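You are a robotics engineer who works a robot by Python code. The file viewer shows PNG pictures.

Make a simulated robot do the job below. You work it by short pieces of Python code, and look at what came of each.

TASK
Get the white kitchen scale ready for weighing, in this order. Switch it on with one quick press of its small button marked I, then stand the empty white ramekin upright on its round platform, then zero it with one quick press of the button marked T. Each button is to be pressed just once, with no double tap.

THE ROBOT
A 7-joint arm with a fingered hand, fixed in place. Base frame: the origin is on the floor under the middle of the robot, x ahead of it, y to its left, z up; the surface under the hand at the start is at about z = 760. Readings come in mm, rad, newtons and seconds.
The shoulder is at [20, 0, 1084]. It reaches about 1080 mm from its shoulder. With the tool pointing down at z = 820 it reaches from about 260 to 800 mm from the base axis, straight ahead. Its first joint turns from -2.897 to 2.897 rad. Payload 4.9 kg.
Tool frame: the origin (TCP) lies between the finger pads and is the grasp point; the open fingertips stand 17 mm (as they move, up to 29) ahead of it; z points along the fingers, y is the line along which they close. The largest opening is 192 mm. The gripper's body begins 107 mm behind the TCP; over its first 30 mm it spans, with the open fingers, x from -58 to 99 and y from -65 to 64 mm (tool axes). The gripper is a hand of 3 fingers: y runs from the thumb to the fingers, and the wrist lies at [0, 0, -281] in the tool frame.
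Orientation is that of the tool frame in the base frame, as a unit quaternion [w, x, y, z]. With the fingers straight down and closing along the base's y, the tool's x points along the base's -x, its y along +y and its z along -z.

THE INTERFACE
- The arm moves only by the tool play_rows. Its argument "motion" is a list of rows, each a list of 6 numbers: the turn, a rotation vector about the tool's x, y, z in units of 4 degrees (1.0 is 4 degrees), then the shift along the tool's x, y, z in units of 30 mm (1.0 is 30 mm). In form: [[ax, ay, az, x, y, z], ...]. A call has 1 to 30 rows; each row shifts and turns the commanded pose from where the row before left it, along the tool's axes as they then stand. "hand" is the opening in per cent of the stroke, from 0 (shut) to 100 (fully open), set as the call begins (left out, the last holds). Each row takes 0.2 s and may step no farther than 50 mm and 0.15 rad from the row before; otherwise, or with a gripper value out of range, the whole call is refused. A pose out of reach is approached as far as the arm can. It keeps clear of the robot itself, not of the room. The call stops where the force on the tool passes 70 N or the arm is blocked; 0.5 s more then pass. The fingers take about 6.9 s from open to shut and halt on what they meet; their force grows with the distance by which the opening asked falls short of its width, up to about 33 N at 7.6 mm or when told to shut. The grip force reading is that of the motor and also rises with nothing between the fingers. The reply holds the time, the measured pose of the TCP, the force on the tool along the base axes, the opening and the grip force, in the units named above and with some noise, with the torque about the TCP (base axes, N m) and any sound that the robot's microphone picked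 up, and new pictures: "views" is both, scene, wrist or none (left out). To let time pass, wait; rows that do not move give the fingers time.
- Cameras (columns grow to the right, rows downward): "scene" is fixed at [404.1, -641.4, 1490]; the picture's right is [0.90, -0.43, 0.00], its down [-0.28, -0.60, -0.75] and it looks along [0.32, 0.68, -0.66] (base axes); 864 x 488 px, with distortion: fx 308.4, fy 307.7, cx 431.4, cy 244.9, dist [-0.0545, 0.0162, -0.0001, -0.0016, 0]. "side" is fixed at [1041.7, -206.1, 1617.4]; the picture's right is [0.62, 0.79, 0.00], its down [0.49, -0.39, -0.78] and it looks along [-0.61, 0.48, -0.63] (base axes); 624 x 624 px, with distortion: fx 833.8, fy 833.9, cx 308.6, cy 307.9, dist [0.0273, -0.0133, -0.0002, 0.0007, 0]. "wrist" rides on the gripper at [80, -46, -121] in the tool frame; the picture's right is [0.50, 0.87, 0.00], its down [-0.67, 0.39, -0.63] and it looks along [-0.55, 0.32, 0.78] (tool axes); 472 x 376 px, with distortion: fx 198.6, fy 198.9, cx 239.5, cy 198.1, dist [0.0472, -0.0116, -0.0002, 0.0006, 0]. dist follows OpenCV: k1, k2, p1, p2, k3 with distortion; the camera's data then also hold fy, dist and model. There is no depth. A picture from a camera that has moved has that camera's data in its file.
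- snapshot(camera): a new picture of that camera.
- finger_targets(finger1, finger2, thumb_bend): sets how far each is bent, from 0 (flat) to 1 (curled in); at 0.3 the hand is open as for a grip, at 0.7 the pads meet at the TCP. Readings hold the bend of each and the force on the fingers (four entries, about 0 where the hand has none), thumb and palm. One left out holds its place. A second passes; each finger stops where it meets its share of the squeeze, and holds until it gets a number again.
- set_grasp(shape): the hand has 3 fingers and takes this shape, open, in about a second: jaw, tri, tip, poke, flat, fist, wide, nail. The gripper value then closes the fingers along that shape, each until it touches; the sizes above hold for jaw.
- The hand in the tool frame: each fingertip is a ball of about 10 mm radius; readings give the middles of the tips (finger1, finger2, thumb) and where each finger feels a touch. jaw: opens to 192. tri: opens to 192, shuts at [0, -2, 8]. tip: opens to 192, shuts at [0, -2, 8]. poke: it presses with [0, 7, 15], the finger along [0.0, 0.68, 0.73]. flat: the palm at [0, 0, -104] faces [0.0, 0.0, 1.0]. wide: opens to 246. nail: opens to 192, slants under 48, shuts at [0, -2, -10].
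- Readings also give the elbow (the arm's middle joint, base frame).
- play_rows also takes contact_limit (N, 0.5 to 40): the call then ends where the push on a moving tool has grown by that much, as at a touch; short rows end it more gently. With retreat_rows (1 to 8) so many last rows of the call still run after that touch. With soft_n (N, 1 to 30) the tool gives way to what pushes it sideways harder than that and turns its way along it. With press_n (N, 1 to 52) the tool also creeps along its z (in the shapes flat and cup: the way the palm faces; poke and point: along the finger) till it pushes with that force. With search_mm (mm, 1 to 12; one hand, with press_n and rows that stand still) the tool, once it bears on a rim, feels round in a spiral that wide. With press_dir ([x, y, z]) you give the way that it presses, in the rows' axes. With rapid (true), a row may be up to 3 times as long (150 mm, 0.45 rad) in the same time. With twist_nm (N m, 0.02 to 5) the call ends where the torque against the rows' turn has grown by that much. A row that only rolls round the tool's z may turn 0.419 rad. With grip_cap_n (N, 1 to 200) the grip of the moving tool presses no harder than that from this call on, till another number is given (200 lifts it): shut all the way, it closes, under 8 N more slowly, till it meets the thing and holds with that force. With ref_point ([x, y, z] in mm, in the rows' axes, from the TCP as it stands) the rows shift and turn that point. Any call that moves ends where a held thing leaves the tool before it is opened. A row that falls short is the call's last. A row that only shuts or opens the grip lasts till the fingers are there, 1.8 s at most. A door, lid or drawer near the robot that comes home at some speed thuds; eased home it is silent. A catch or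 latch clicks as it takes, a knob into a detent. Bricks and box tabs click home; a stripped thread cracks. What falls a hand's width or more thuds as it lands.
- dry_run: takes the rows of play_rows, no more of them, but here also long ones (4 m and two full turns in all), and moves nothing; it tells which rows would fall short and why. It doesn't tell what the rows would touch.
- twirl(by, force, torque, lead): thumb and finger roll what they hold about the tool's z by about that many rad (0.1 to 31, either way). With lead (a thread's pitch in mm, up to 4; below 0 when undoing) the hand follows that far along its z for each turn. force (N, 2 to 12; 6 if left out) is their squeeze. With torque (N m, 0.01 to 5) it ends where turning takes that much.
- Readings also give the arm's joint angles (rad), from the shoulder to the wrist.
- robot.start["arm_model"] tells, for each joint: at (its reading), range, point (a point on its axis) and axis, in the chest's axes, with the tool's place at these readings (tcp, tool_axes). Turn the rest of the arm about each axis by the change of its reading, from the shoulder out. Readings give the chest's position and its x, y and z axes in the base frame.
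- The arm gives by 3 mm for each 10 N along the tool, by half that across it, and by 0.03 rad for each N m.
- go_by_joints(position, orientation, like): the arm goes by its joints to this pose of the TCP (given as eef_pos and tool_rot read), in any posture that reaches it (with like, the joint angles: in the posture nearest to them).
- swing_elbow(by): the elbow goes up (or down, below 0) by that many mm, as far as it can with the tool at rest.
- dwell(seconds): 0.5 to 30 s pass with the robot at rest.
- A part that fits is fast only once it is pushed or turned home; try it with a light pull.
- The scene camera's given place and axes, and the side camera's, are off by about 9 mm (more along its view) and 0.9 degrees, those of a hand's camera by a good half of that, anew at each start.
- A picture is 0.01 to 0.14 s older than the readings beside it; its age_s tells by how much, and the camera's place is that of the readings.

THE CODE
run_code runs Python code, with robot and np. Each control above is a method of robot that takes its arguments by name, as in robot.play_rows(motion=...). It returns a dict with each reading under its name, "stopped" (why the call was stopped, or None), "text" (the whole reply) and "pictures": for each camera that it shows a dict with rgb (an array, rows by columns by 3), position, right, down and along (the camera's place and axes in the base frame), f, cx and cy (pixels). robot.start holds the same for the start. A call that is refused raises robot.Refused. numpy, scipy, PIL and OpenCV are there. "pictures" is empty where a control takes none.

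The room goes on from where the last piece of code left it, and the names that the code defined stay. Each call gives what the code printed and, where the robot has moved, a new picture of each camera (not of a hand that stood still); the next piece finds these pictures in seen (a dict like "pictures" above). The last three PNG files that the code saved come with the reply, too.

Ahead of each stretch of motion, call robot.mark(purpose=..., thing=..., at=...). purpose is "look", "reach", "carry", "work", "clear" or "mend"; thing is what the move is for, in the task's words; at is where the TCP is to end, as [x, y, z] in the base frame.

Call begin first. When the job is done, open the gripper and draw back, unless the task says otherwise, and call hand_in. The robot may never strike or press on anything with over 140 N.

Request:
begin()

```text
The code runs in /workdir/runs/start0.
time: 0.0
eef_pos: [130.8, 541.8, 971.6]
tool_rot: [-0.001, 0.0, 1.0, 0.0]
force: [0.7, 0.3, -0.1]
torque: [0.01, 0.0, 0.02]
opening: 191.6
gripper_force: 0.0
shape: jaw
bend: [0.3, 0.3, 0.3]
finger forces: [0.0, 0.0, 0.0, 0.1, 0.1, 0.0]
fingertips: [[91.1, 53.2, 8.4], [-91.5, 53.4, 7.4], [0.5, -106.5, 7.6]]
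joint angles: [-1.492, 0.237, 0.206, 1.593, 0.0, 1.105, -0.079]
elbow: [33.5, 153.4, 1405.9]
chest position: [-0.1, 0.3, 1082.8]
chest axes: [[1.0, 0.0, 0.0], [0.0, 1.0, -0.0001], [0.0, 0.0001, 1.0]]
at 0 s; pictures: scene, wrist, side
```

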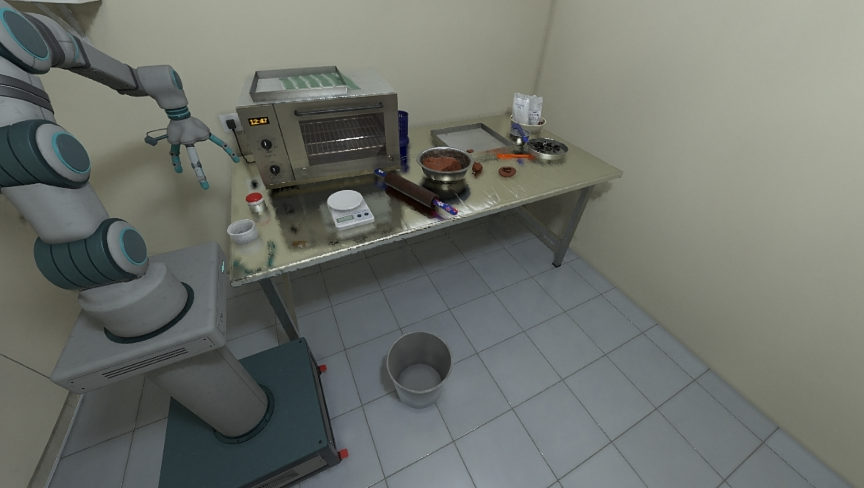

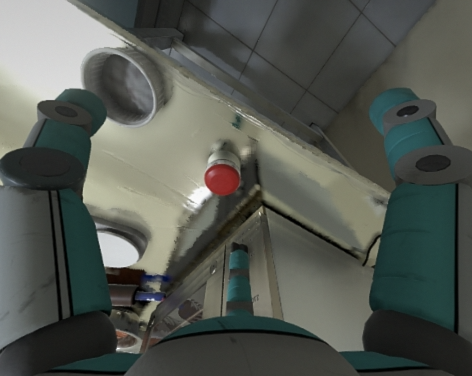

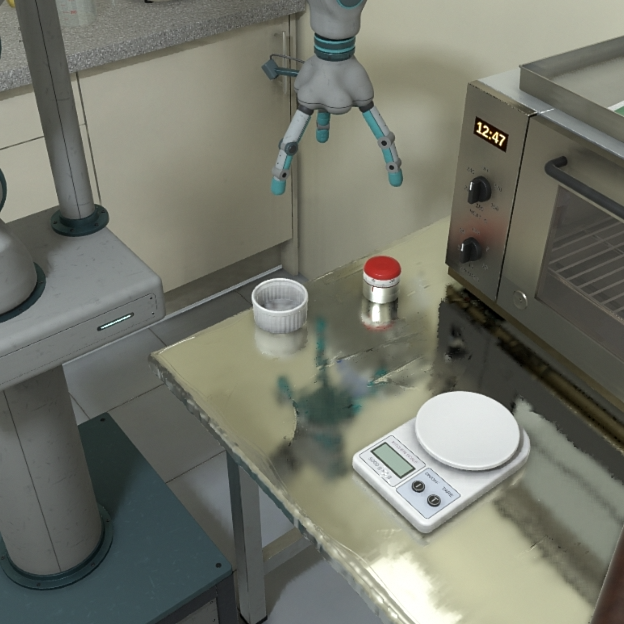

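```python
import cv2, json
from PIL import Image
s=robot.start
print({k:(v if k not in('pictures',) else None) for k,v in s.items()})
for k,p in s['pictures'].items():
    print(k,{a:b for a,b in p.items() if a!='rgb'})
def crop(p,x0,y0,x1,y1,sc,name):
    im=p['rgb'] if isinstance(p,dict) else p
    c=cv2.resize(im[y0:y1,x0:x1],None,fx=sc,fy=sc,interpolation=cv2.INTER_CUBIC)
    Image.fromarray(c).save(name)
crop(s['pictures']['side'],340,380,540,545,5,'a.png')
crop(s['pictures']['scene'],215,170,395,260,6,'b.png')
crop(s['pictures']['side'],235,240,415,370,5,'c.png')
```

```text
{'stopped': None, 'text': 'time: 0.0\neef_pos: [130.8, 541.8, 971.6]\ntool_rot: [-0.001, 0.0, 1.0, 0.0]\nforce: [0.7, 0.3, -0.1]\ntorque: [0.01, 0.0, 0.02]\nopening: 191.6\ngripper_force: 0.0\nshape: jaw\nbend: [0.3, 0.3, 0.3]\nfinger forces: [0.0, 0.0, 0.0, 0.1, 0.1, 0.0]\nfingertips: [[91.1, 53.2, 8.4], [-91.5, 53.4, 7.4], [0.5, -106.5, 7.6]]\njoint angles: [-1.492, 0.237, 0.206, 1.593, 0.0, 1.105, -0.079]\nelbow: [33.5, 153.4, 1405.9]\nchest position: [-0.1, 0.3, 1082.8]\nchest axes: [[1.0, 0.0, 0.0], [0.0, 1.0, -0.0001], [0.0, 0.0001, 1.0]]', 'time': 0.0, 'eef_pos': [130.8, 541.8, 971.6], 'tool_rot': [-0.001, 0.0, 1.0, 0.0], 'force': [0.7, 0.3, -0.1], 'torque': [0.01, 0.0, 0.02], 'opening': 191.6, 'gripper_force': 0.0, 'shape': 'jaw', 'bend': [0.3, 0.3, 0.3], 'finger forces': [0.0, 0.0, 0.0, 0.1, 0.1, 0.0], 'fingertips': [[91.1, 53.2, 8.4], [-91.5, 53.4, 7.4], [0.5, -106.5, 7.6]], 'joint angles': [-1.492, 0.237, 0.206, 1.593, 0.0, 1.105, -0.079], 'elbow': [33.5, 153.4, 1405.9], 'chest position': [-0.1, 0.3, 1082.8], 'chest axes': [[1.0, 0.0, 0.0], [0.0, 1.0, -0.0001], [0.0, 0.0001, 1.0]], 'pictures': None, 'arm_model': {'at': [-1.49208, 0.23684, 0.2056, 1.59418, -0.00017, 1.10497, -0.07871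], 'range': [[-2.86234, 2.86234], [-1.46608, 2.05949], [-0.45379, 1.65806], [0.03491, 2.56563], [-2.86234, 2.86234], [-2.00713, 2.00713], [-3.00197, 3.00197]], 'point': [[20.0, -0.1, -173.2], [20.0, -0.1, 0.2], [23.3, 42.2, 176.1], [32.2, 155.0, 322.6], [43.1, 292.8, 297.4], [131.2, 542.6, 168.8], [131.2, 542.6, 98.8]], 'axis': [[0.0, 0.0001, -1.0], [-0.9969, 0.0786, 0.0], [-0.9969, 0.0786, 0.0], [-0.9969, 0.0786, 0.0], [0.0703, 0.8907, -0.4491], [-0.9969, 0.0786, -0.0001], [0.0001, 0.0001, -1.0]], 'slides': [False, False, False, False, False, False, False], 'tcp': [131.3, 542.7, -112.4], 'tool_axes': [[-1.0, -0.0001, -0.0001], [-0.0001, 1.0, 0.0001], [0.0001, 0.0001, -1.0]]}}
scene {'position': array([ 404.1, -641.4, 1490. ]), 'right': array([ 0.9038, -0.4279,  0.    ]), 'down': array([-0.2839, -0.5997, -0.7481]), 'along': array([ 0.3201,  0.6762, -0.6636]), 'f': 308.4, 'cx': 431.4, 'cy': 244.9, 'fy': 307.7, 'dist': array([-0.0545,  0.0162, -0.0001, -0.0016,  0.    ]), 'model': 'radial', 'age_s': 0.049}
wrist {'position': array([  50.4,  497.8, 1092.4]), 'right': array([-0.4998,  0.8661, -0.0011]), 'down': array([0.6704, 0.3878, 0.6326]), 'along': array([ 0.5484,  0.3154, -0.7745]), 'f': 198.6, 'cx': 239.5, 'cy': 198.1, 'fy': 198.9, 'dist': array([ 0.0472, -0.0116, -0.0002,  0.0006,  0.    ]), 'model': 'radial', 'age_s': 0.028}
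side {'position': array([1041.7, -206.1, 1617.4]), 'right': array([0.6181, 0.7861, 0.    ]), 'down': array([ 0.4931, -0.3877, -0.7788]), 'along': array([-0.6122,  0.4814, -0.6273]), 'f': 833.8, 'cx': 308.6, 'cy': 307.9, 'fy': 833.9, 'dist': array([ 0.0273, -0.0133, -0.0002,  0.0007,  0.    ]), 'model': 'radial', 'age_s': 0.054}
at 0 s; pictures: a.png, b.png, c.png
```

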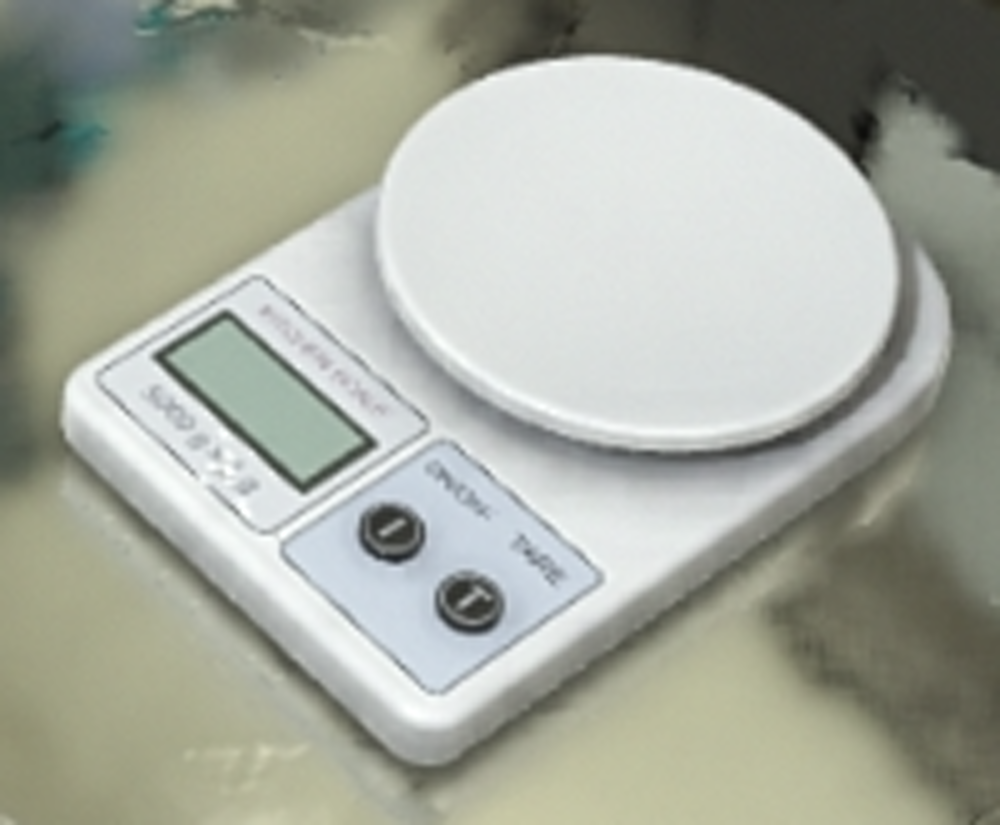

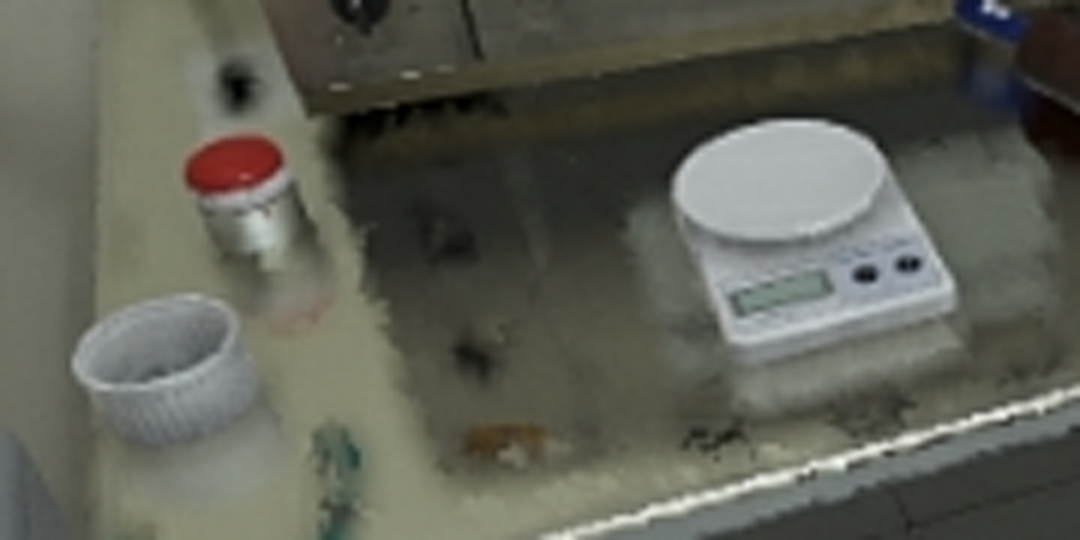

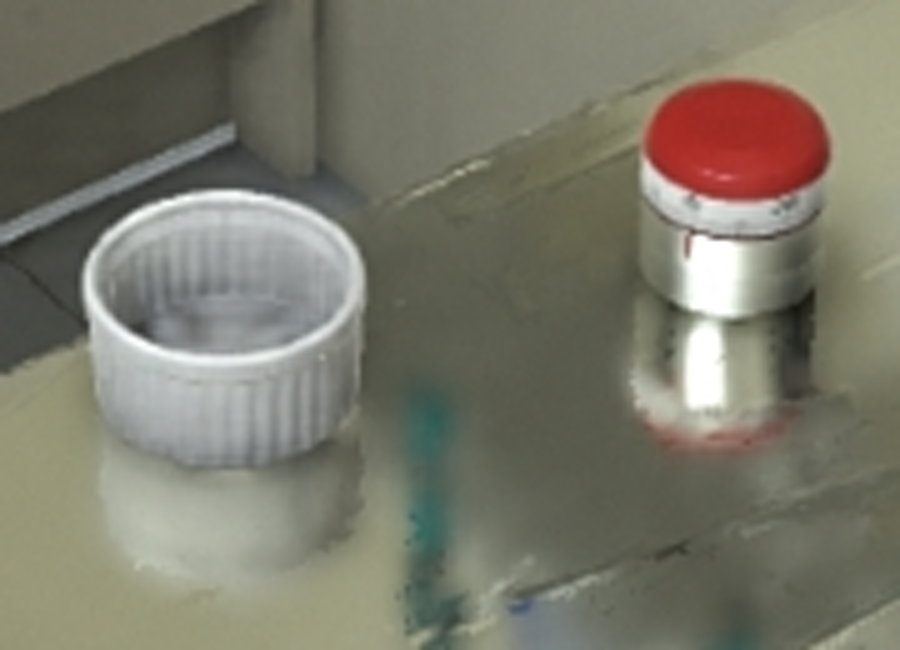

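```python
from scipy.spatial.transform import Rotation as Rot
from scipy.optimize import least_squares
np.set_printoptions(precision=3,suppress=True)
def K(p): return np.array([[p['f'],0,p['cx']],[0,p.get('fy',p['f']),p['cy']],[0,0,1.]])
def Rc(p): return np.array([p['right'],p['down'],p['along']],float)
def ray(p,uv):
    n=cv2.undistortPoints(np.array(uv,float).reshape(-1,1,2),K(p),np.array(p['dist'],float)).reshape(-1,2)
    d=np.c_[n,np.ones(len(n))]@Rc(p)
    d/=np.linalg.norm(d,axis=1)[:,None]
    return d if np.ndim(uv)>1 else d[0]
def proj(p,X):
    X=np.array(X,float)
    c=(X.reshape(-1,3)-p['position'])@Rc(p).T
    uv=cv2.projectPoints(c,np.zeros(3),np.zeros(3),K(p),np.array(p['dist'],float))[0].reshape(-1,2)
    return uv if X.ndim>1 else uv[0]
def onz(p,uv,z):
    d=ray(p,uv); o=np.array(p['position'])
    return o+d*((z-o[2])/d[...,2])[...,None]
def tri(obs):
    A=np.zeros((3,3));b=np.zeros(3)
    for p,uv in obs:
        d=ray(p,uv);M=np.eye(3)-np.outer(d,d);A+=M;b+=M@p['position']
    X=np.linalg.solve(A,b)
    return X,[np.round(proj(p,X)-uv,1) for p,uv in obs]
def RT(r):
    q=r['tool_rot'];return Rot.from_quat([q[1],q[2],q[3],q[0]]).as_matrix()
def tips(r): return np.array(r['fingertips'])@RT(r).T+np.array(r['eef_pos'])
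P=s['pictures'];sd,sc,wr=P['side'],P['scene'],P['wrist']
def u(x,y,x0,y0,k): return ((x+.5)/k-.5+x0,(y+.5)/k-.5+y0)
print('I',tri([(sd,u(391,528,340,380,5)),(sc,u(865,273,215,170,6))]))
print('T',tri([(sd,u(470,598,340,380,5)),(sc,u(908,263,215,170,6))]))
print('plat',tri([(sd,u(638,247,340,380,5)),(sc,u(780,178,215,170,6))]))
print('ram',tri([(sd,u(224,276,235,240,5)),(sc,u(157,341,215,170,6))]))
print('jar',tri([(sd,u(738,132,235,240,5)),(sc,u(235,163,215,170,6)),(wr,(222,180))]))
T=tips(s);print(T);print(proj(sd,T));print(proj(sc,T));print(proj(wr,T))
def mk(p,pts,x0,y0,x1,y1,k,name):
    c=cv2.resize(p['rgb'][y0:y1,x0:x1],None,fx=k,fy=k,interpolation=cv2.INTER_CUBIC)
    for q in pts:
        cv2.drawMarker(c,(int(round((q[0]-x0+.5)*k-.5)),int(round((q[1]-y0+.5)*k-.5))),(255,0,0),cv2.MARKER_CROSS,10,1)
    Image.fromarray(c).save(name)
mk(sd,proj(sd,T),250,90,420,210,6,'a.png')
mk(sc,proj(sc,T),140,110,260,200,8,'b.png')
mk(wr,proj(wr,T),0,0,472,376,2,'c.png')
```

```text
I (array([573.327, 342.831, 776.234]), [array([  0.8, -13.7]), array([3.5, 3. ])])
T (array([601.723, 343.154, 775.509]), [array([  0.8, -13.7]), array([3.4, 2.9])])
plat (array([548.246, 458.999, 785.635]), [array([  0.4, -14.1]), array([3.6, 3.3])])
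ram (array([161.285, 425.83 , 797.977]), [array([  0.1, -12.1]), array([4.5, 3.8])])
jar (array([224.992, 573.818, 822.898]), [array([ -7.8, -10.5]), array([5.9, 3.2]), array([4.7, 3.6])])
[[ 39.683 595.    963.382]
 [222.285 595.2   964.017]
 [130.285 435.3   964.001]]
[[314.785 132.926]
 [388.036 175.415]
 [269.962 184.214]]
[[190.19  176.555]
 [245.051 165.49 ]
 [215.368 191.851]]
[[386.396 114.283]
 [238.26  262.014]
 [ 84.347 112.137]]
at 0 s; pictures: a.png, b.png, c.png
```

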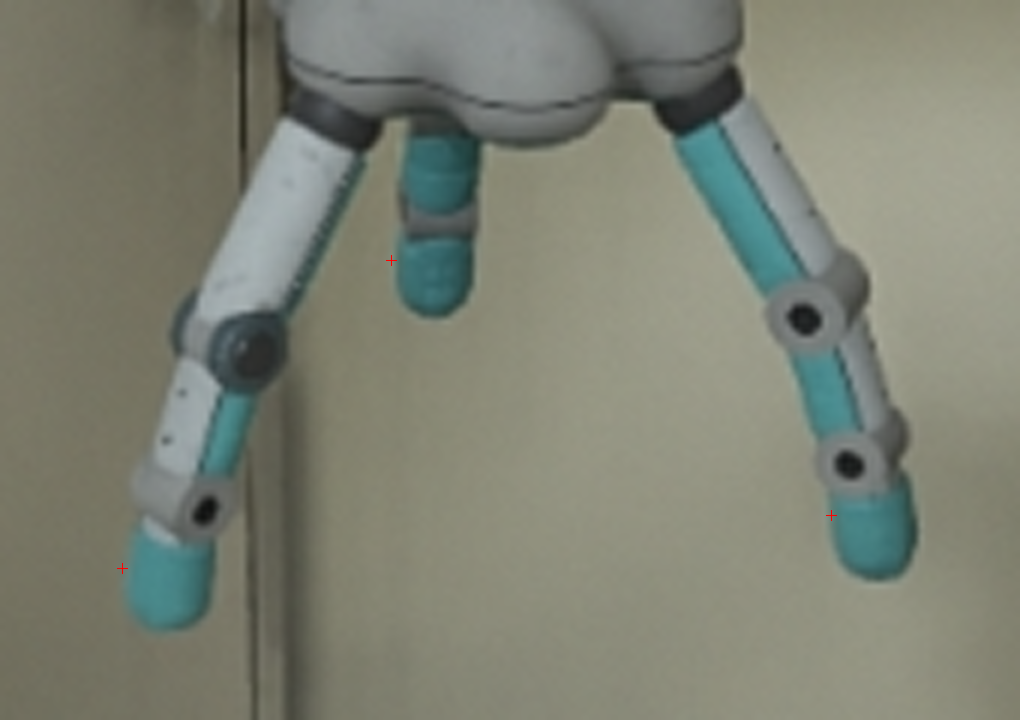

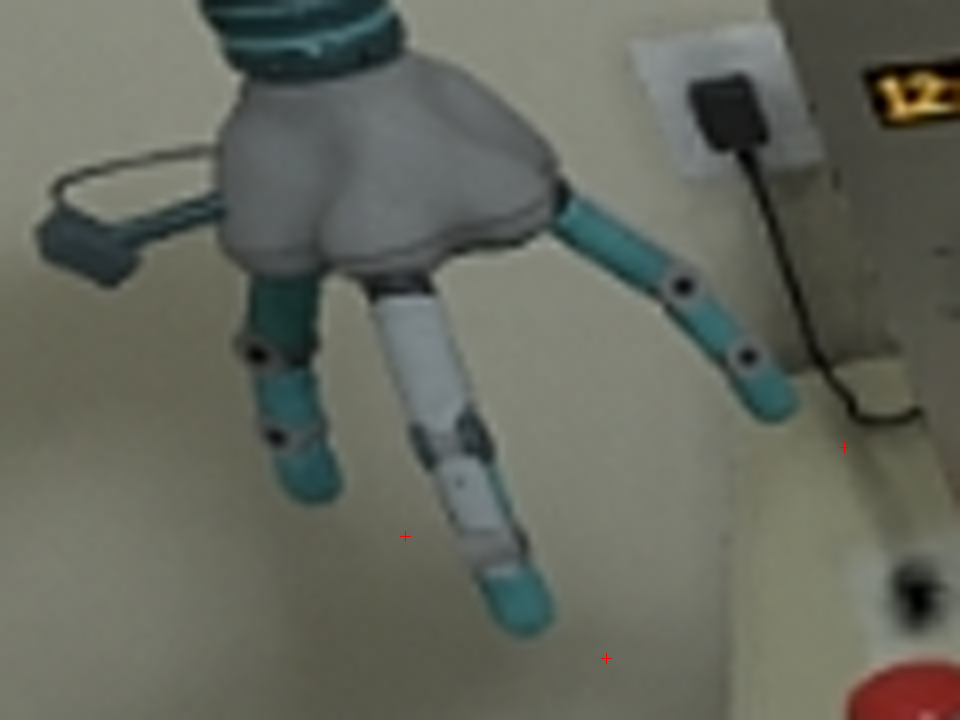

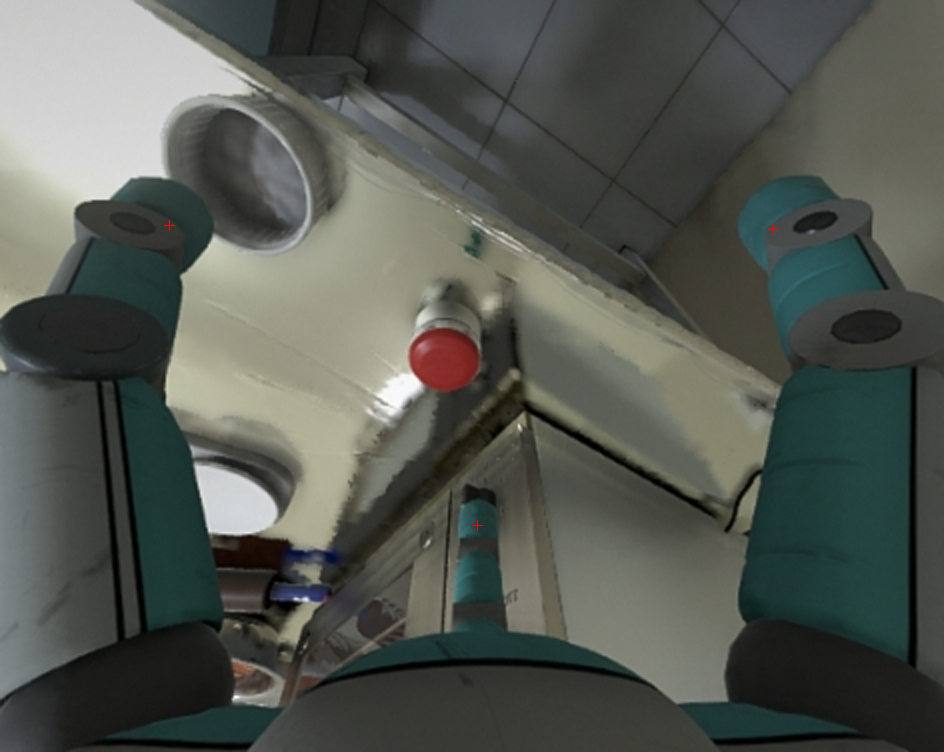

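```python
def avg(cam,n=4):
    ims=[]
    for i in range(n):
        r=robot.snapshot(camera=cam); p=r['pictures'][cam]; ims.append(p['rgb'].astype(float))
    p=dict(p);p['rgb']=np.clip(np.mean(ims,0),0,255).astype(np.uint8);return p
sd0,sc0,wr0=avg('side'),avg('scene'),avg('wrist')
print(wr0['position'],Rc(wr0))
crop(wr0,40,30,290,290,4,'a.png')
crop(sd0,420,40,624,330,4,'b.png')
crop(sc0,215,60,415,295,5,'c.png')
```

```text
[  50.4  497.8 1092.4] [[-0.5    0.866 -0.001]
 [ 0.67   0.388  0.633]
 [ 0.548  0.315 -0.774]]
at 0 s; pictures: a.png, b.png, c.png
```

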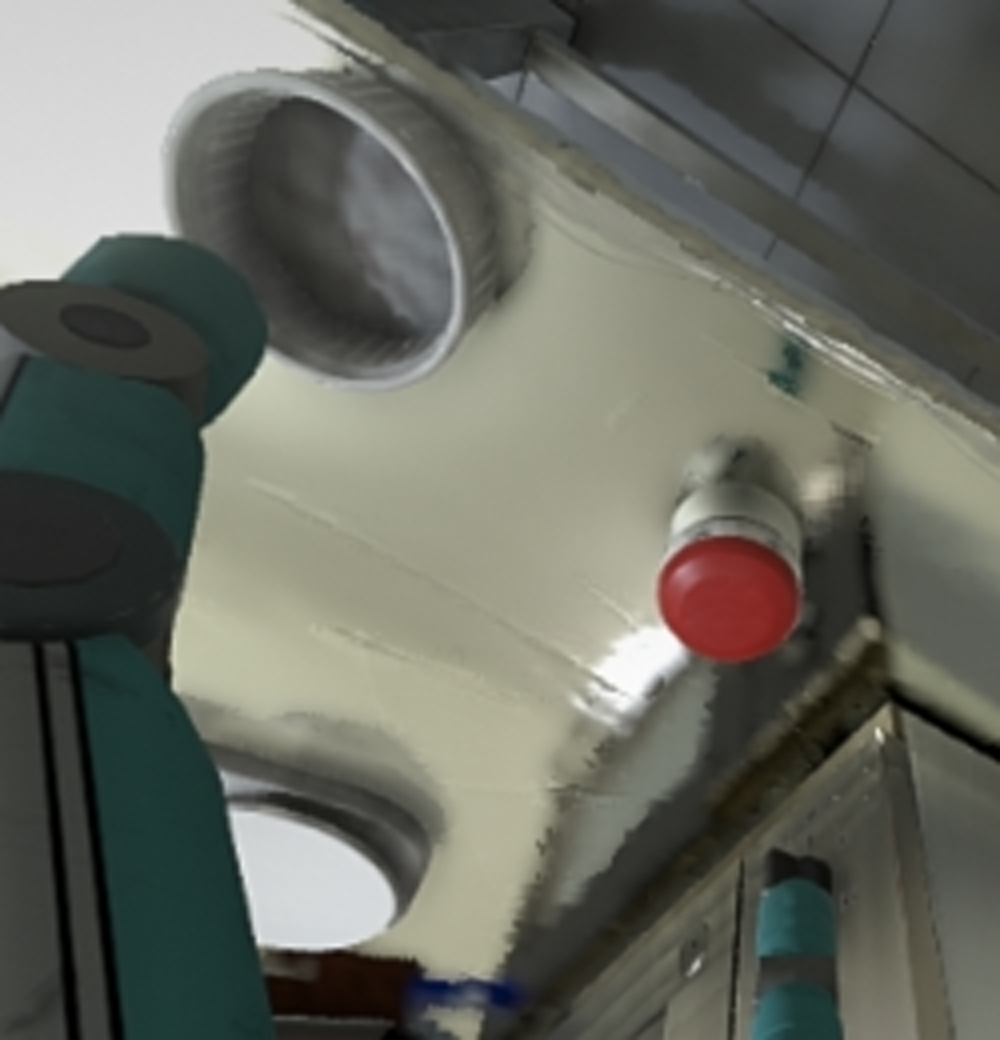

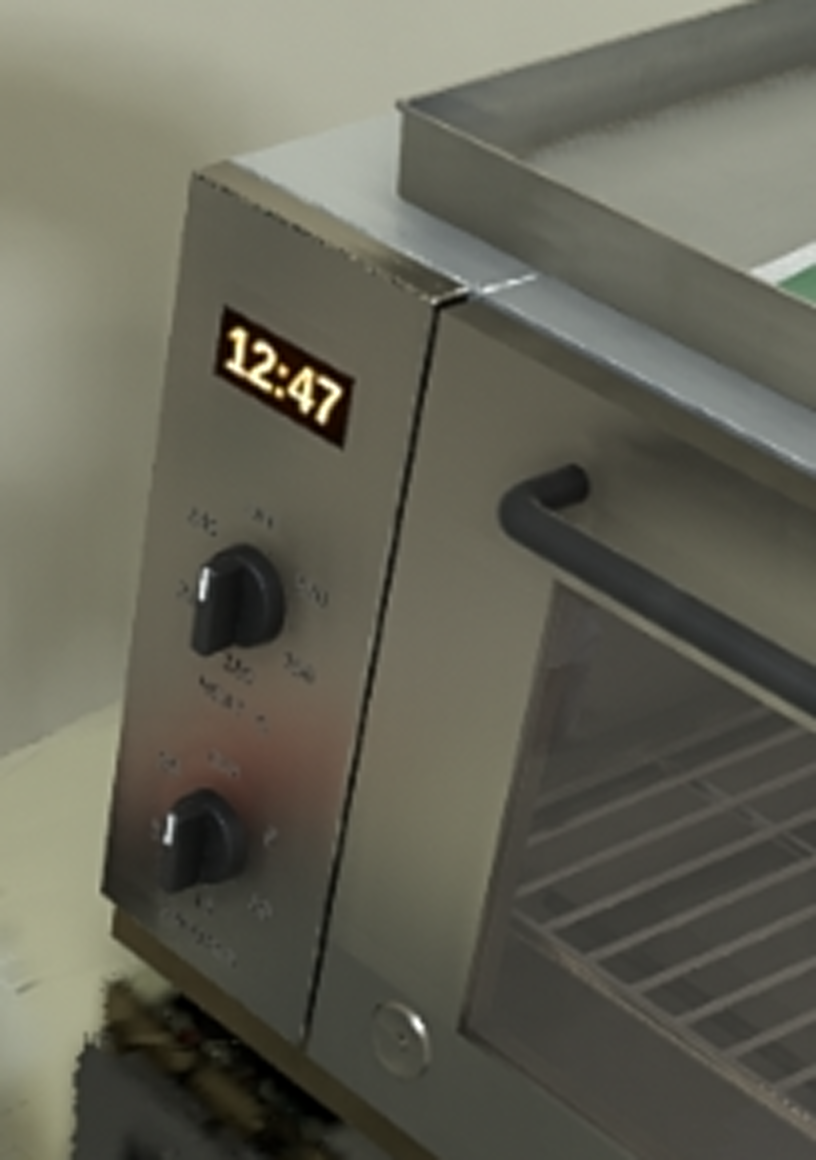

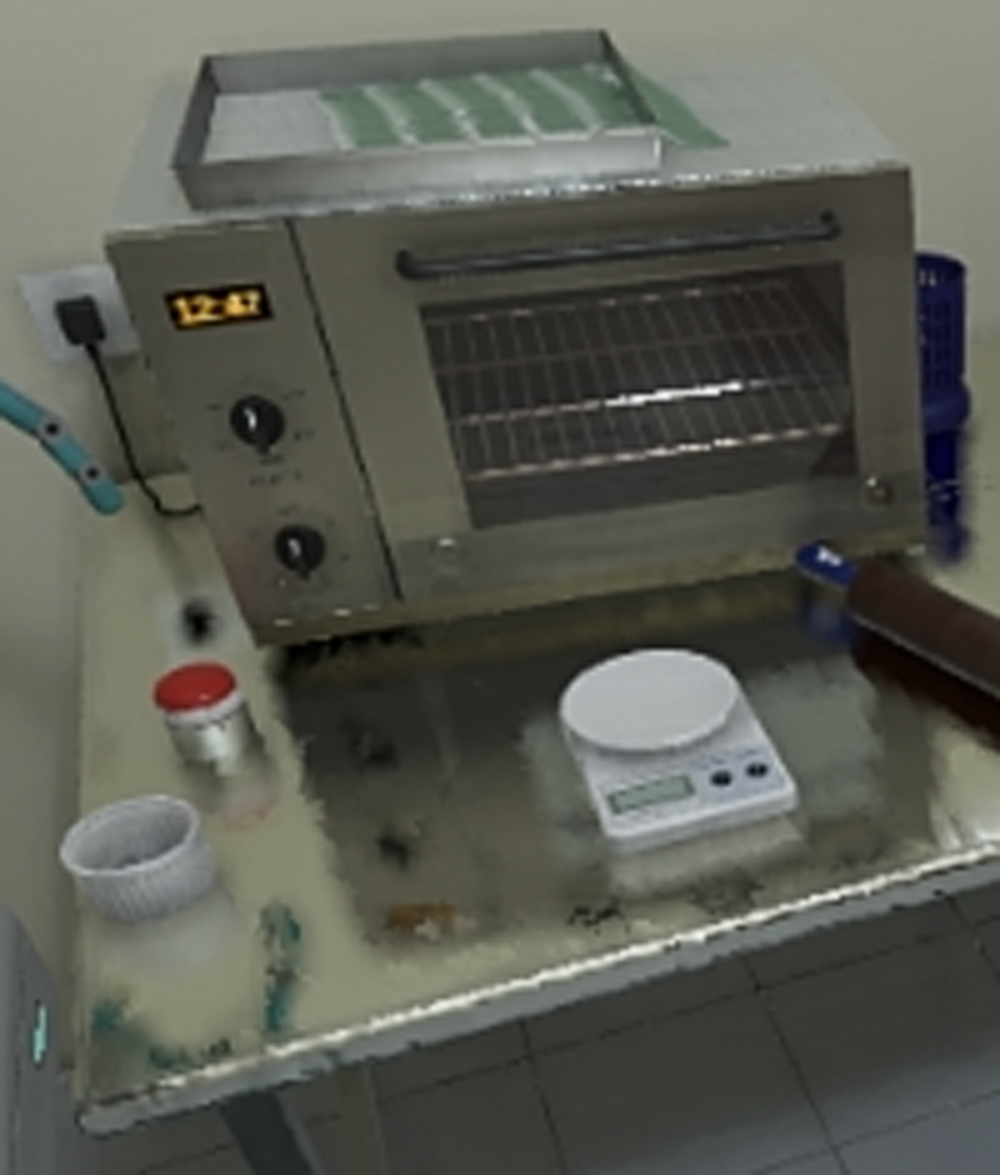

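```python
def corr(p,v):
    q=dict(p);R=Rc(p)
    U,_,Vt=np.linalg.svd(R);R=U@Vt
    q['position']=np.array(p['position'])+v[3:]@R
    R2=Rot.from_rotvec(v[:3]*np.pi/180).as_matrix()@R
    q['right'],q['down'],q['along']=R2
    return q
views={'sd':('side',sd0),'sc':('scene',sc0),'w0':('wrist',wr0)}
A=lambda x,y:u(x,y,40,30,4);B=lambda x,y:u(x,y,420,40,4);C=lambda x,y:u(x,y,215,60,5)
S5=lambda x,y:u(x,y,340,380,5);C6=lambda x,y:u(x,y,215,170,6);R5=lambda x,y:u(x,y,235,240,5)
Tn=np.array([[92,53,8],[-92,53,8],[0,-106,8]])@RT(s).T+np.array([131,542.3,971.6])
known=[('sd',Tn[0],u(434,281,250,90,6),.7),('sd',Tn[1],u(877,540,250,90,6),.7),('sd',Tn[2],u(168,590,250,90,6),.7),
('sc',Tn[0],u(313,477,140,110,8),.6),('sc',Tn[1],u(772,398,140,110,8),.6),('sc',Tn[2],u(524,607,140,110,8),.6),
('w0',Tn[0],(393,113),3),('w0',Tn[1],(239.3,259),2),('w0',Tn[2],(82,113),3)]
pts={'I':[('sd',S5(391,528)),('sc',C6(865,273))],'T':[('sd',S5(470,598)),('sc',C6(908,263))],
'jar':[('sd',R5(738,137)),('sc',C6(235,165)),('w0',A(730,598))],
'd1':[('sd',B(225,305)),('sc',C(163,293))],'d2':[('sd',B(354,377)),('sc',C(262,284))],'d3':[('sd',B(344,450)),('sc',C(273,319))],'d4':[('sd',B(214,376)),('sc',C(177,331))],
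'o1':[('sd',B(193,176)),('sc',C(105,240))],'o2':[('sd',B(437,305)),('sc',C(291,223))],'o3':[('sd',B(304,1042)),('sc',C(399,597)),('w0',A(743,860))],
'o4':[('sd',B(101,893)),('sc',C(250,627)),('w0',A(890,705))],
'tray':[('sd',B(402,105)),('sc',C(172,166))],'riv':[('sd',B(401,1040)),('sc',C(447,553)),('w0',A(695,950))],
'l1':[('sd',S5(153,356)),('sc',C6(729,293))],'l2':[('sd',S5(229,309)),('sc',C6(0,0))],
}
del pts['l1'],pts['l2']
pts['l1']=[('sd',S5(153,356)),('sc',C6(738,316))]
pts['l2']=[('sd',S5(229,309)),('sc',C6(729,293))]
pts['l3']=[('sd',S5(379,443)),('sc',C6(825,269))]
pts['l4']=[('sd',S5(304,494)),('sc',C6(835,291))]
circ={'ram':{'init':[165,430,808,43],'obs':[('sd',[R5(*q) for q in [(92,280),(110,236),(160,204),(222,196),(290,208),(338,240),(357,280),(335,323),(280,353),(220,360),(160,350),(112,320)]]),
 ('w0',[A(*q) for q in [(172,170),(185,115),(225,85),(275,80),(330,100),(385,143),(430,200),(458,270),(455,330),(420,370),(375,382),(320,370)]]),
 ('sc',[C6(*q) for q in [(79,362),(100,325),(150,302),(200,299),(233,320),(215,355),(165,381),(110,386)]])]},
 'plat':{'init':[548,459,790,70],'obs':[('sd',[S5(*q) for q in [(378,220),(400,150),(470,85),(600,55),(720,77),(830,145),(897,260),(870,360),(790,425),(680,447),(560,428),(450,365),(395,295)]]),
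 ('sc',[C6(*q) for q in [(673,190),(700,148),(750,124),(800,118),(855,131),(887,170),(860,213),(810,236),(760,241),(700,226)]]),
 ('w0',[A(*q) for q in [(240,809),(300,820),(350,845),(385,878),(397,908),(375,937),(320,950),(270,949)]])]}}
extra=[]
def bundle(verbose=True):
    names=list(pts);cn=list(circ)
    x0=np.r_[np.zeros(18),np.concatenate([tri([(views[o[0]][1],o[1]) for o in pts[n]])[0] for n in names]),np.concatenate([circ[c]['init'] for c in cn])]
    idx={'side':0,'scene':6,'wrist':12}
    def un(x):
        V={k:corr(p,x[idx[c]:idx[c]+6]) for k,(c,p) in views.items()}
        X={n:x[18+3*i:21+3*i] for i,n in enumerate(names)}
        o=18+3*len(names)
        Cc={n:x[o+4*i:o+4*i+4] for i,n in enumerate(cn)}
        return V,X,Cc
    def f(x,d=False):
        V,X,Cc=un(x);r={}
        r['prior']=x[:18]/np.array([.6,.6,.6,5,5,9]*2+[.35,.35,.35,3,3,4])
        for i,(v,Xk,uv,sg) in enumerate(known): r['k%d%s'%(i,v)]=(proj(V[v],Xk)-uv)/sg
        for n in names: r[n]=np.concatenate([(proj(V[o[0]],X[n])-o[1])/(o[2] if len(o)>2 else .6) for o in pts[n]])
        for n in cn:
            c=Cc[n]
            for v,uv in circ[n]['obs']:
                W=onz(V[v],np.array(uv),c[2]);dd=W[:,:2]-c[:2];nn=np.linalg.norm(dd,axis=1)
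                mmpp=np.linalg.norm(c[:3]-V[v]['position'])/V[v]['f']
                r[n+v]=(nn-c[3])/mmpp/.9
        for i,e in enumerate(extra): r['e%d'%i]=np.atleast_1d(e(X,Cc))
        return r if d else np.concatenate(list(r.values()))
    o=least_squares(f,x0,loss='soft_l1',f_scale=2)
    V,X,Cc=un(o.x);sg=np.sqrt(np.diag(np.linalg.inv(o.jac.T@o.jac)));_,sX,sC=un(sg)
    if verbose:
        print(o.x[:18].reshape(3,6))
        for k,v in f(o.x,True).items(): print(k,np.round(v,1))
    for n in X: print(n,np.round(X[n],1),np.round(sX[n],1))
    for n in Cc: print(n,np.round(Cc[n],1),np.round(sC[n],1))
    return V,X,Cc,{k:o.x[i:i+6] for k,i in idx.items()}
V,X,Cc,cv=bundle()
print(onz(V['sd'],R5(228,466),760),onz(V['sd'],S5(430,770),760))
```

```text
[[-0.066  0.428  0.022 -1.595 -4.141  1.255]
 [ 0.629 -1.195  0.779  2.632 -2.903  3.254]
 [ 0.36  -0.327 -0.48  -0.769  1.285  0.944]]
prior [-0.1  0.7  0.  -0.3 -0.8  0.1  1.  -2.   1.3  0.5 -0.6  0.4  1.  -0.9
 -1.4 -0.3  0.4  0.2]
k0sd [-0.  -0.9]
k1sd [ 0.1 -0.3]
k2sd [0.7 0.1]
k3sc [ 0.1 -0.1]
k4sc [ 0.1 -0.4]
k5sc [ 0.3 -0.2]
k6w0 [-1.5 -1.5]
k7w0 [-0.6  0.3]
k8w0 [ 0.5 -0.9]
I [ 0. -0.  0.  0.]
T [-0.   0.1 -0.1 -0.1]
jar [-0.4  0.5 -0.5 -0.3  0.2  0.5]
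d1 [-0.  -0.   0.   0.1]
d2 [ 0.   0.2 -0.3 -0.5]
d3 [-0.  -0.1  0.1  0.2]
d4 [ 0.  0. -0. -0.]
o1 [-0.  -0.2  0.2  0.3]
o2 [ 0.   0.1 -0.2 -0.3]
o3 [-0.  -0.3  0.7  0.4  0.  -0.1]
o4 [-0.6  1.1 -2.   1.5  0.7  4.6]
tray [ 0.   0.  -0.  -0.1]
riv [ 0.1 -0.6  0.8  0.7 -0.2 -0.4]
l1 [ 0.  -0.1  0.2  0.2]
l2 [ 0. -0.  0.  0.]
l3 [-0.   0.2 -0.4 -0.4]
l4 [-0.  0. -0. -0.]
ramsd [-0.   0.7  1.5  0.4 -0.5 -0.9  0.2  0.6  0.8  0.3 -0.1 -0.6]
ramw0 [-0.8 -0.1  0.1  0.3 -0.1 -0.7 -0.7 -0.1  0.5  0.1 -0.1 -0.9]
ramsc [-0.2  0.3  0.2 -0.1  0.2  0.1 -0.  -0.1]
platsd [-1.  -1.   0.2  1.   0.4 -1.  -0.8 -1.   0.3  0.7  0.6 -0.2 -0.7]
platsc [ 0.3  0.3  0.9  0.7 -0.3 -0.3  0.6  1.3  1.1  0.4]
platw0 [ 0.2  0.7 -0.  -0.4  0.2  0.1 -0.   1.2]
I [582.7 317.8 786.2] [2.6 3.  3.7]
T [610.4 318.2 785.8] [2.6 3.1 3.8]
jar [231.4 569.6 811.4] [1.3 1.4 1.6]
d1 [ 299.8  672.5 1075.5] [2.6 3.5 2.3]
d2 [ 367.1  665.9 1075.5] [2.6 3.7 2.5]
d3 [ 367.5  666.4 1047.4] [2.6 3.6 2.5]
d4 [ 300.1  671.3 1047.7] [2.6 3.5 2.4]
o1 [ 275.1  674.9 1115.8] [2.7 3.5 2.2]
o2 [ 399.2  662.  1116.1] [2.6 3.7 2.4]
o3 [398.2 661.1 801.9] [1.7 2.  2. ]
o4 [268.4 679.6 790.9] [1.7 2.  2.3]
tray [ 331.2  714.7 1149.9] [2.7 3.9 2.3]
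riv [446.  655.7 835.3] [1.8 2.1 2. ]
l1 [500.6 310.3 782.7] [2.5 2.8 3.5]
l2 [500.6 337.3 782.4] [2.5 2.8 3.5]
l3 [560.6 334.7 785.6] [2.6 3.  3.7]
l4 [560.8 308.5 785.3] [2.6 2.9 3.6]
ram [179.9 397.8 805.1  42. ] [1.3 1.2 1.3 0.4]
plat [559.4 428.3 798.   69.4] [2.  2.  2.  0.4]
[212.408 374.034 760.   ] [628.697 289.738 760.   ]
at 0 s; pictures: none, as the robot has not moved
```

```python
R0=np.diag([-1.,1,-1])
def rows_from(p0,Ra,poses):
    rows=[];p=np.array(p0,float);R=Ra
    for q,Rq in poses:
        rv=Rot.from_matrix(R.T@Rq).as_rotvec()/np.radians(4)
        rows.append([float(v) for v in np.r_[rv,R.T@(np.array(q)-p)/30]]);p=np.array(q,float);R=Rq
    return rows
def path(p0,Ra,ctrl,Rb,n):
    cp=np.array([p0]+list(ctrl),float)
    from scipy.special import comb
    m=len(cp)-1;t=np.linspace(0,1,400)
    Bz=sum(comb(m,i)*((1-t)**(m-i)*t**i)[:,None]*cp[i] for i in range(m+1))
    L=np.r_[0,np.cumsum(np.linalg.norm(np.diff(Bz,axis=0),axis=1))]
    rv=Rot.from_matrix(Ra.T@Rb).as_rotvec();out=[]
    for i in range(1,n+1):
        a=.5-.5*np.cos(np.pi*i/n)
        out.append((np.array([np.interp(a*L[-1],L,Bz[:,k]) for k in range(3)]),Ra@Rot.from_rotvec(rv*a).as_matrix()))
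    return out
tgt=[583,311,850]
rows=rows_from(s['eef_pos'],R0,path(s['eef_pos'],R0,[[560,320,960],tgt],R0,20))
print(robot.dry_run(motion=rows)['text'])
robot.mark(purpose='reach',thing='button marked I',at=tgt)
r=robot.set_grasp(shape='poke');print(r['text'])
```

```text
every row is in reach
fingertips at the last pose, as now bent (base frame): [[493.0, 365.0, 842.0], [675.0, 365.0, 842.0], [584.0, 206.0, 842.0]]
time: 1.6
eef_pos: [130.8, 541.8, 971.7]
tool_rot: [-0.001, 0.0, 1.0, 0.0]
force: [0.2, -0.4, -0.4]
torque: [-0.02, -0.01, 0.03]
opening: 0.0
gripper_force: 0.0
shape: poke
bend: [0.77, 0.76, 0.93]
finger forces: [0.0, 0.0, 0.0, 0.0, 0.1, 0.0]
fingertips: [[23.0, 13.2, -37.0], [-22.7, 12.9, -34.7], [-0.1, 1.4, 8.2]]
joint angles: [-1.492, 0.237, 0.206, 1.595, 0.0, 1.105, -0.079]
elbow: [33.5, 153.4, 1405.9]
chest position: [-0.1, 0.3, 1082.8]
chest axes: [[1.0, 0.0, 0.0], [0.0, 1.0, -0.0001], [0.0, 0.0001, 1.0]]
at 2 s; pictures: scene, wrist, side
```

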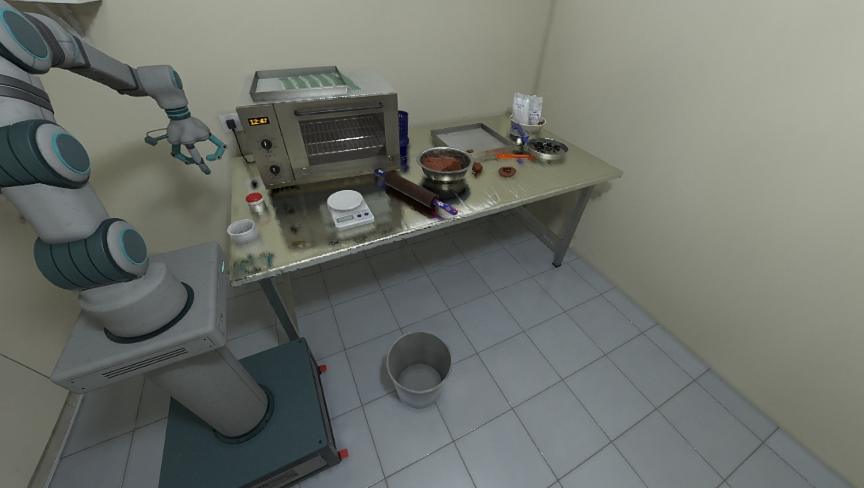

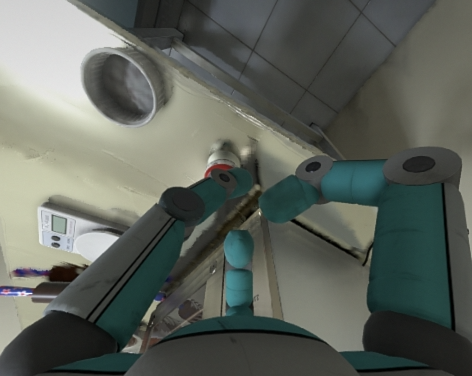

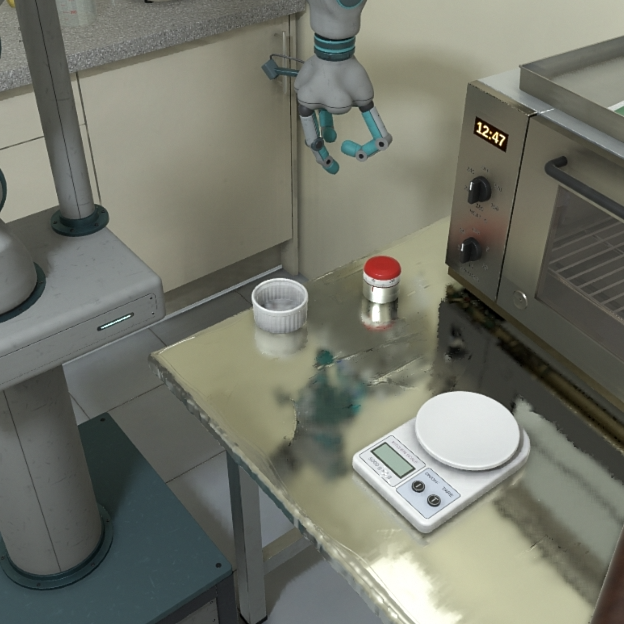

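```python
sd1,sc1,wr1=avg('side'),avg('scene'),avg('wrist');r1=r
tgt=[583,317,838]
robot.mark(purpose='reach',thing='button marked I',at=tgt)
p0=np.array([131,542.3,971.6])
r=robot.play_rows(motion=rows_from(p0,R0,path(p0,R0,[[560,325,950],tgt],R0,20)));print(r['text']);r2=r
sd2,sc2,wr2=avg('side'),avg('scene'),avg('wrist')
mk(sd2,proj(corr(sd2,cv['side']),tips(r2)),350,400,500,540,7,'a.png')
mk(wr2,proj(corr(wr2,cv['wrist']),np.array([X['I'],X['T'],tips(r2)[2]])),130,60,330,240,5,'b.png')
mk(wr1,proj(corr(wr1,cv['wrist']),np.array([X['I'],X['T']])),25,190,145,280,8,'c.png')
```

```text
time: 6.0
eef_pos: [583.2, 317.6, 837.7]
tool_rot: [-0.001, 0.0, 1.0, 0.0]
force: [0.5, 0.6, -0.7]
torque: [-0.04, 0.0, -0.04]
opening: 0.0
gripper_force: 0.0
shape: poke
bend: [0.76, 0.77, 0.91]
finger forces: [0.0, 0.0, 0.0, 0.0, 0.0, 0.1]
fingertips: [[24.5, 13.7, -39.1], [-25.3, 14.0, -39.3], [0.6, -0.1, 7.4]]
joint angles: [-0.618, 0.621, 0.251, 1.279, 0.0, 0.991, -0.953]
elbow: [238.8, 157.1, 1317.0]
joints allow a turn about the tool's z of: [3.84, -1.92]
chest position: [-0.0, 0.3, 1082.8]
chest axes: [[1.0, 0.0, -0.0001], [0.0, 1.0, -0.0001], [0.0001, 0.0001, 1.0]]
at 6 s; pictures: scene, wrist, side, a.png, b.png, c.png
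```

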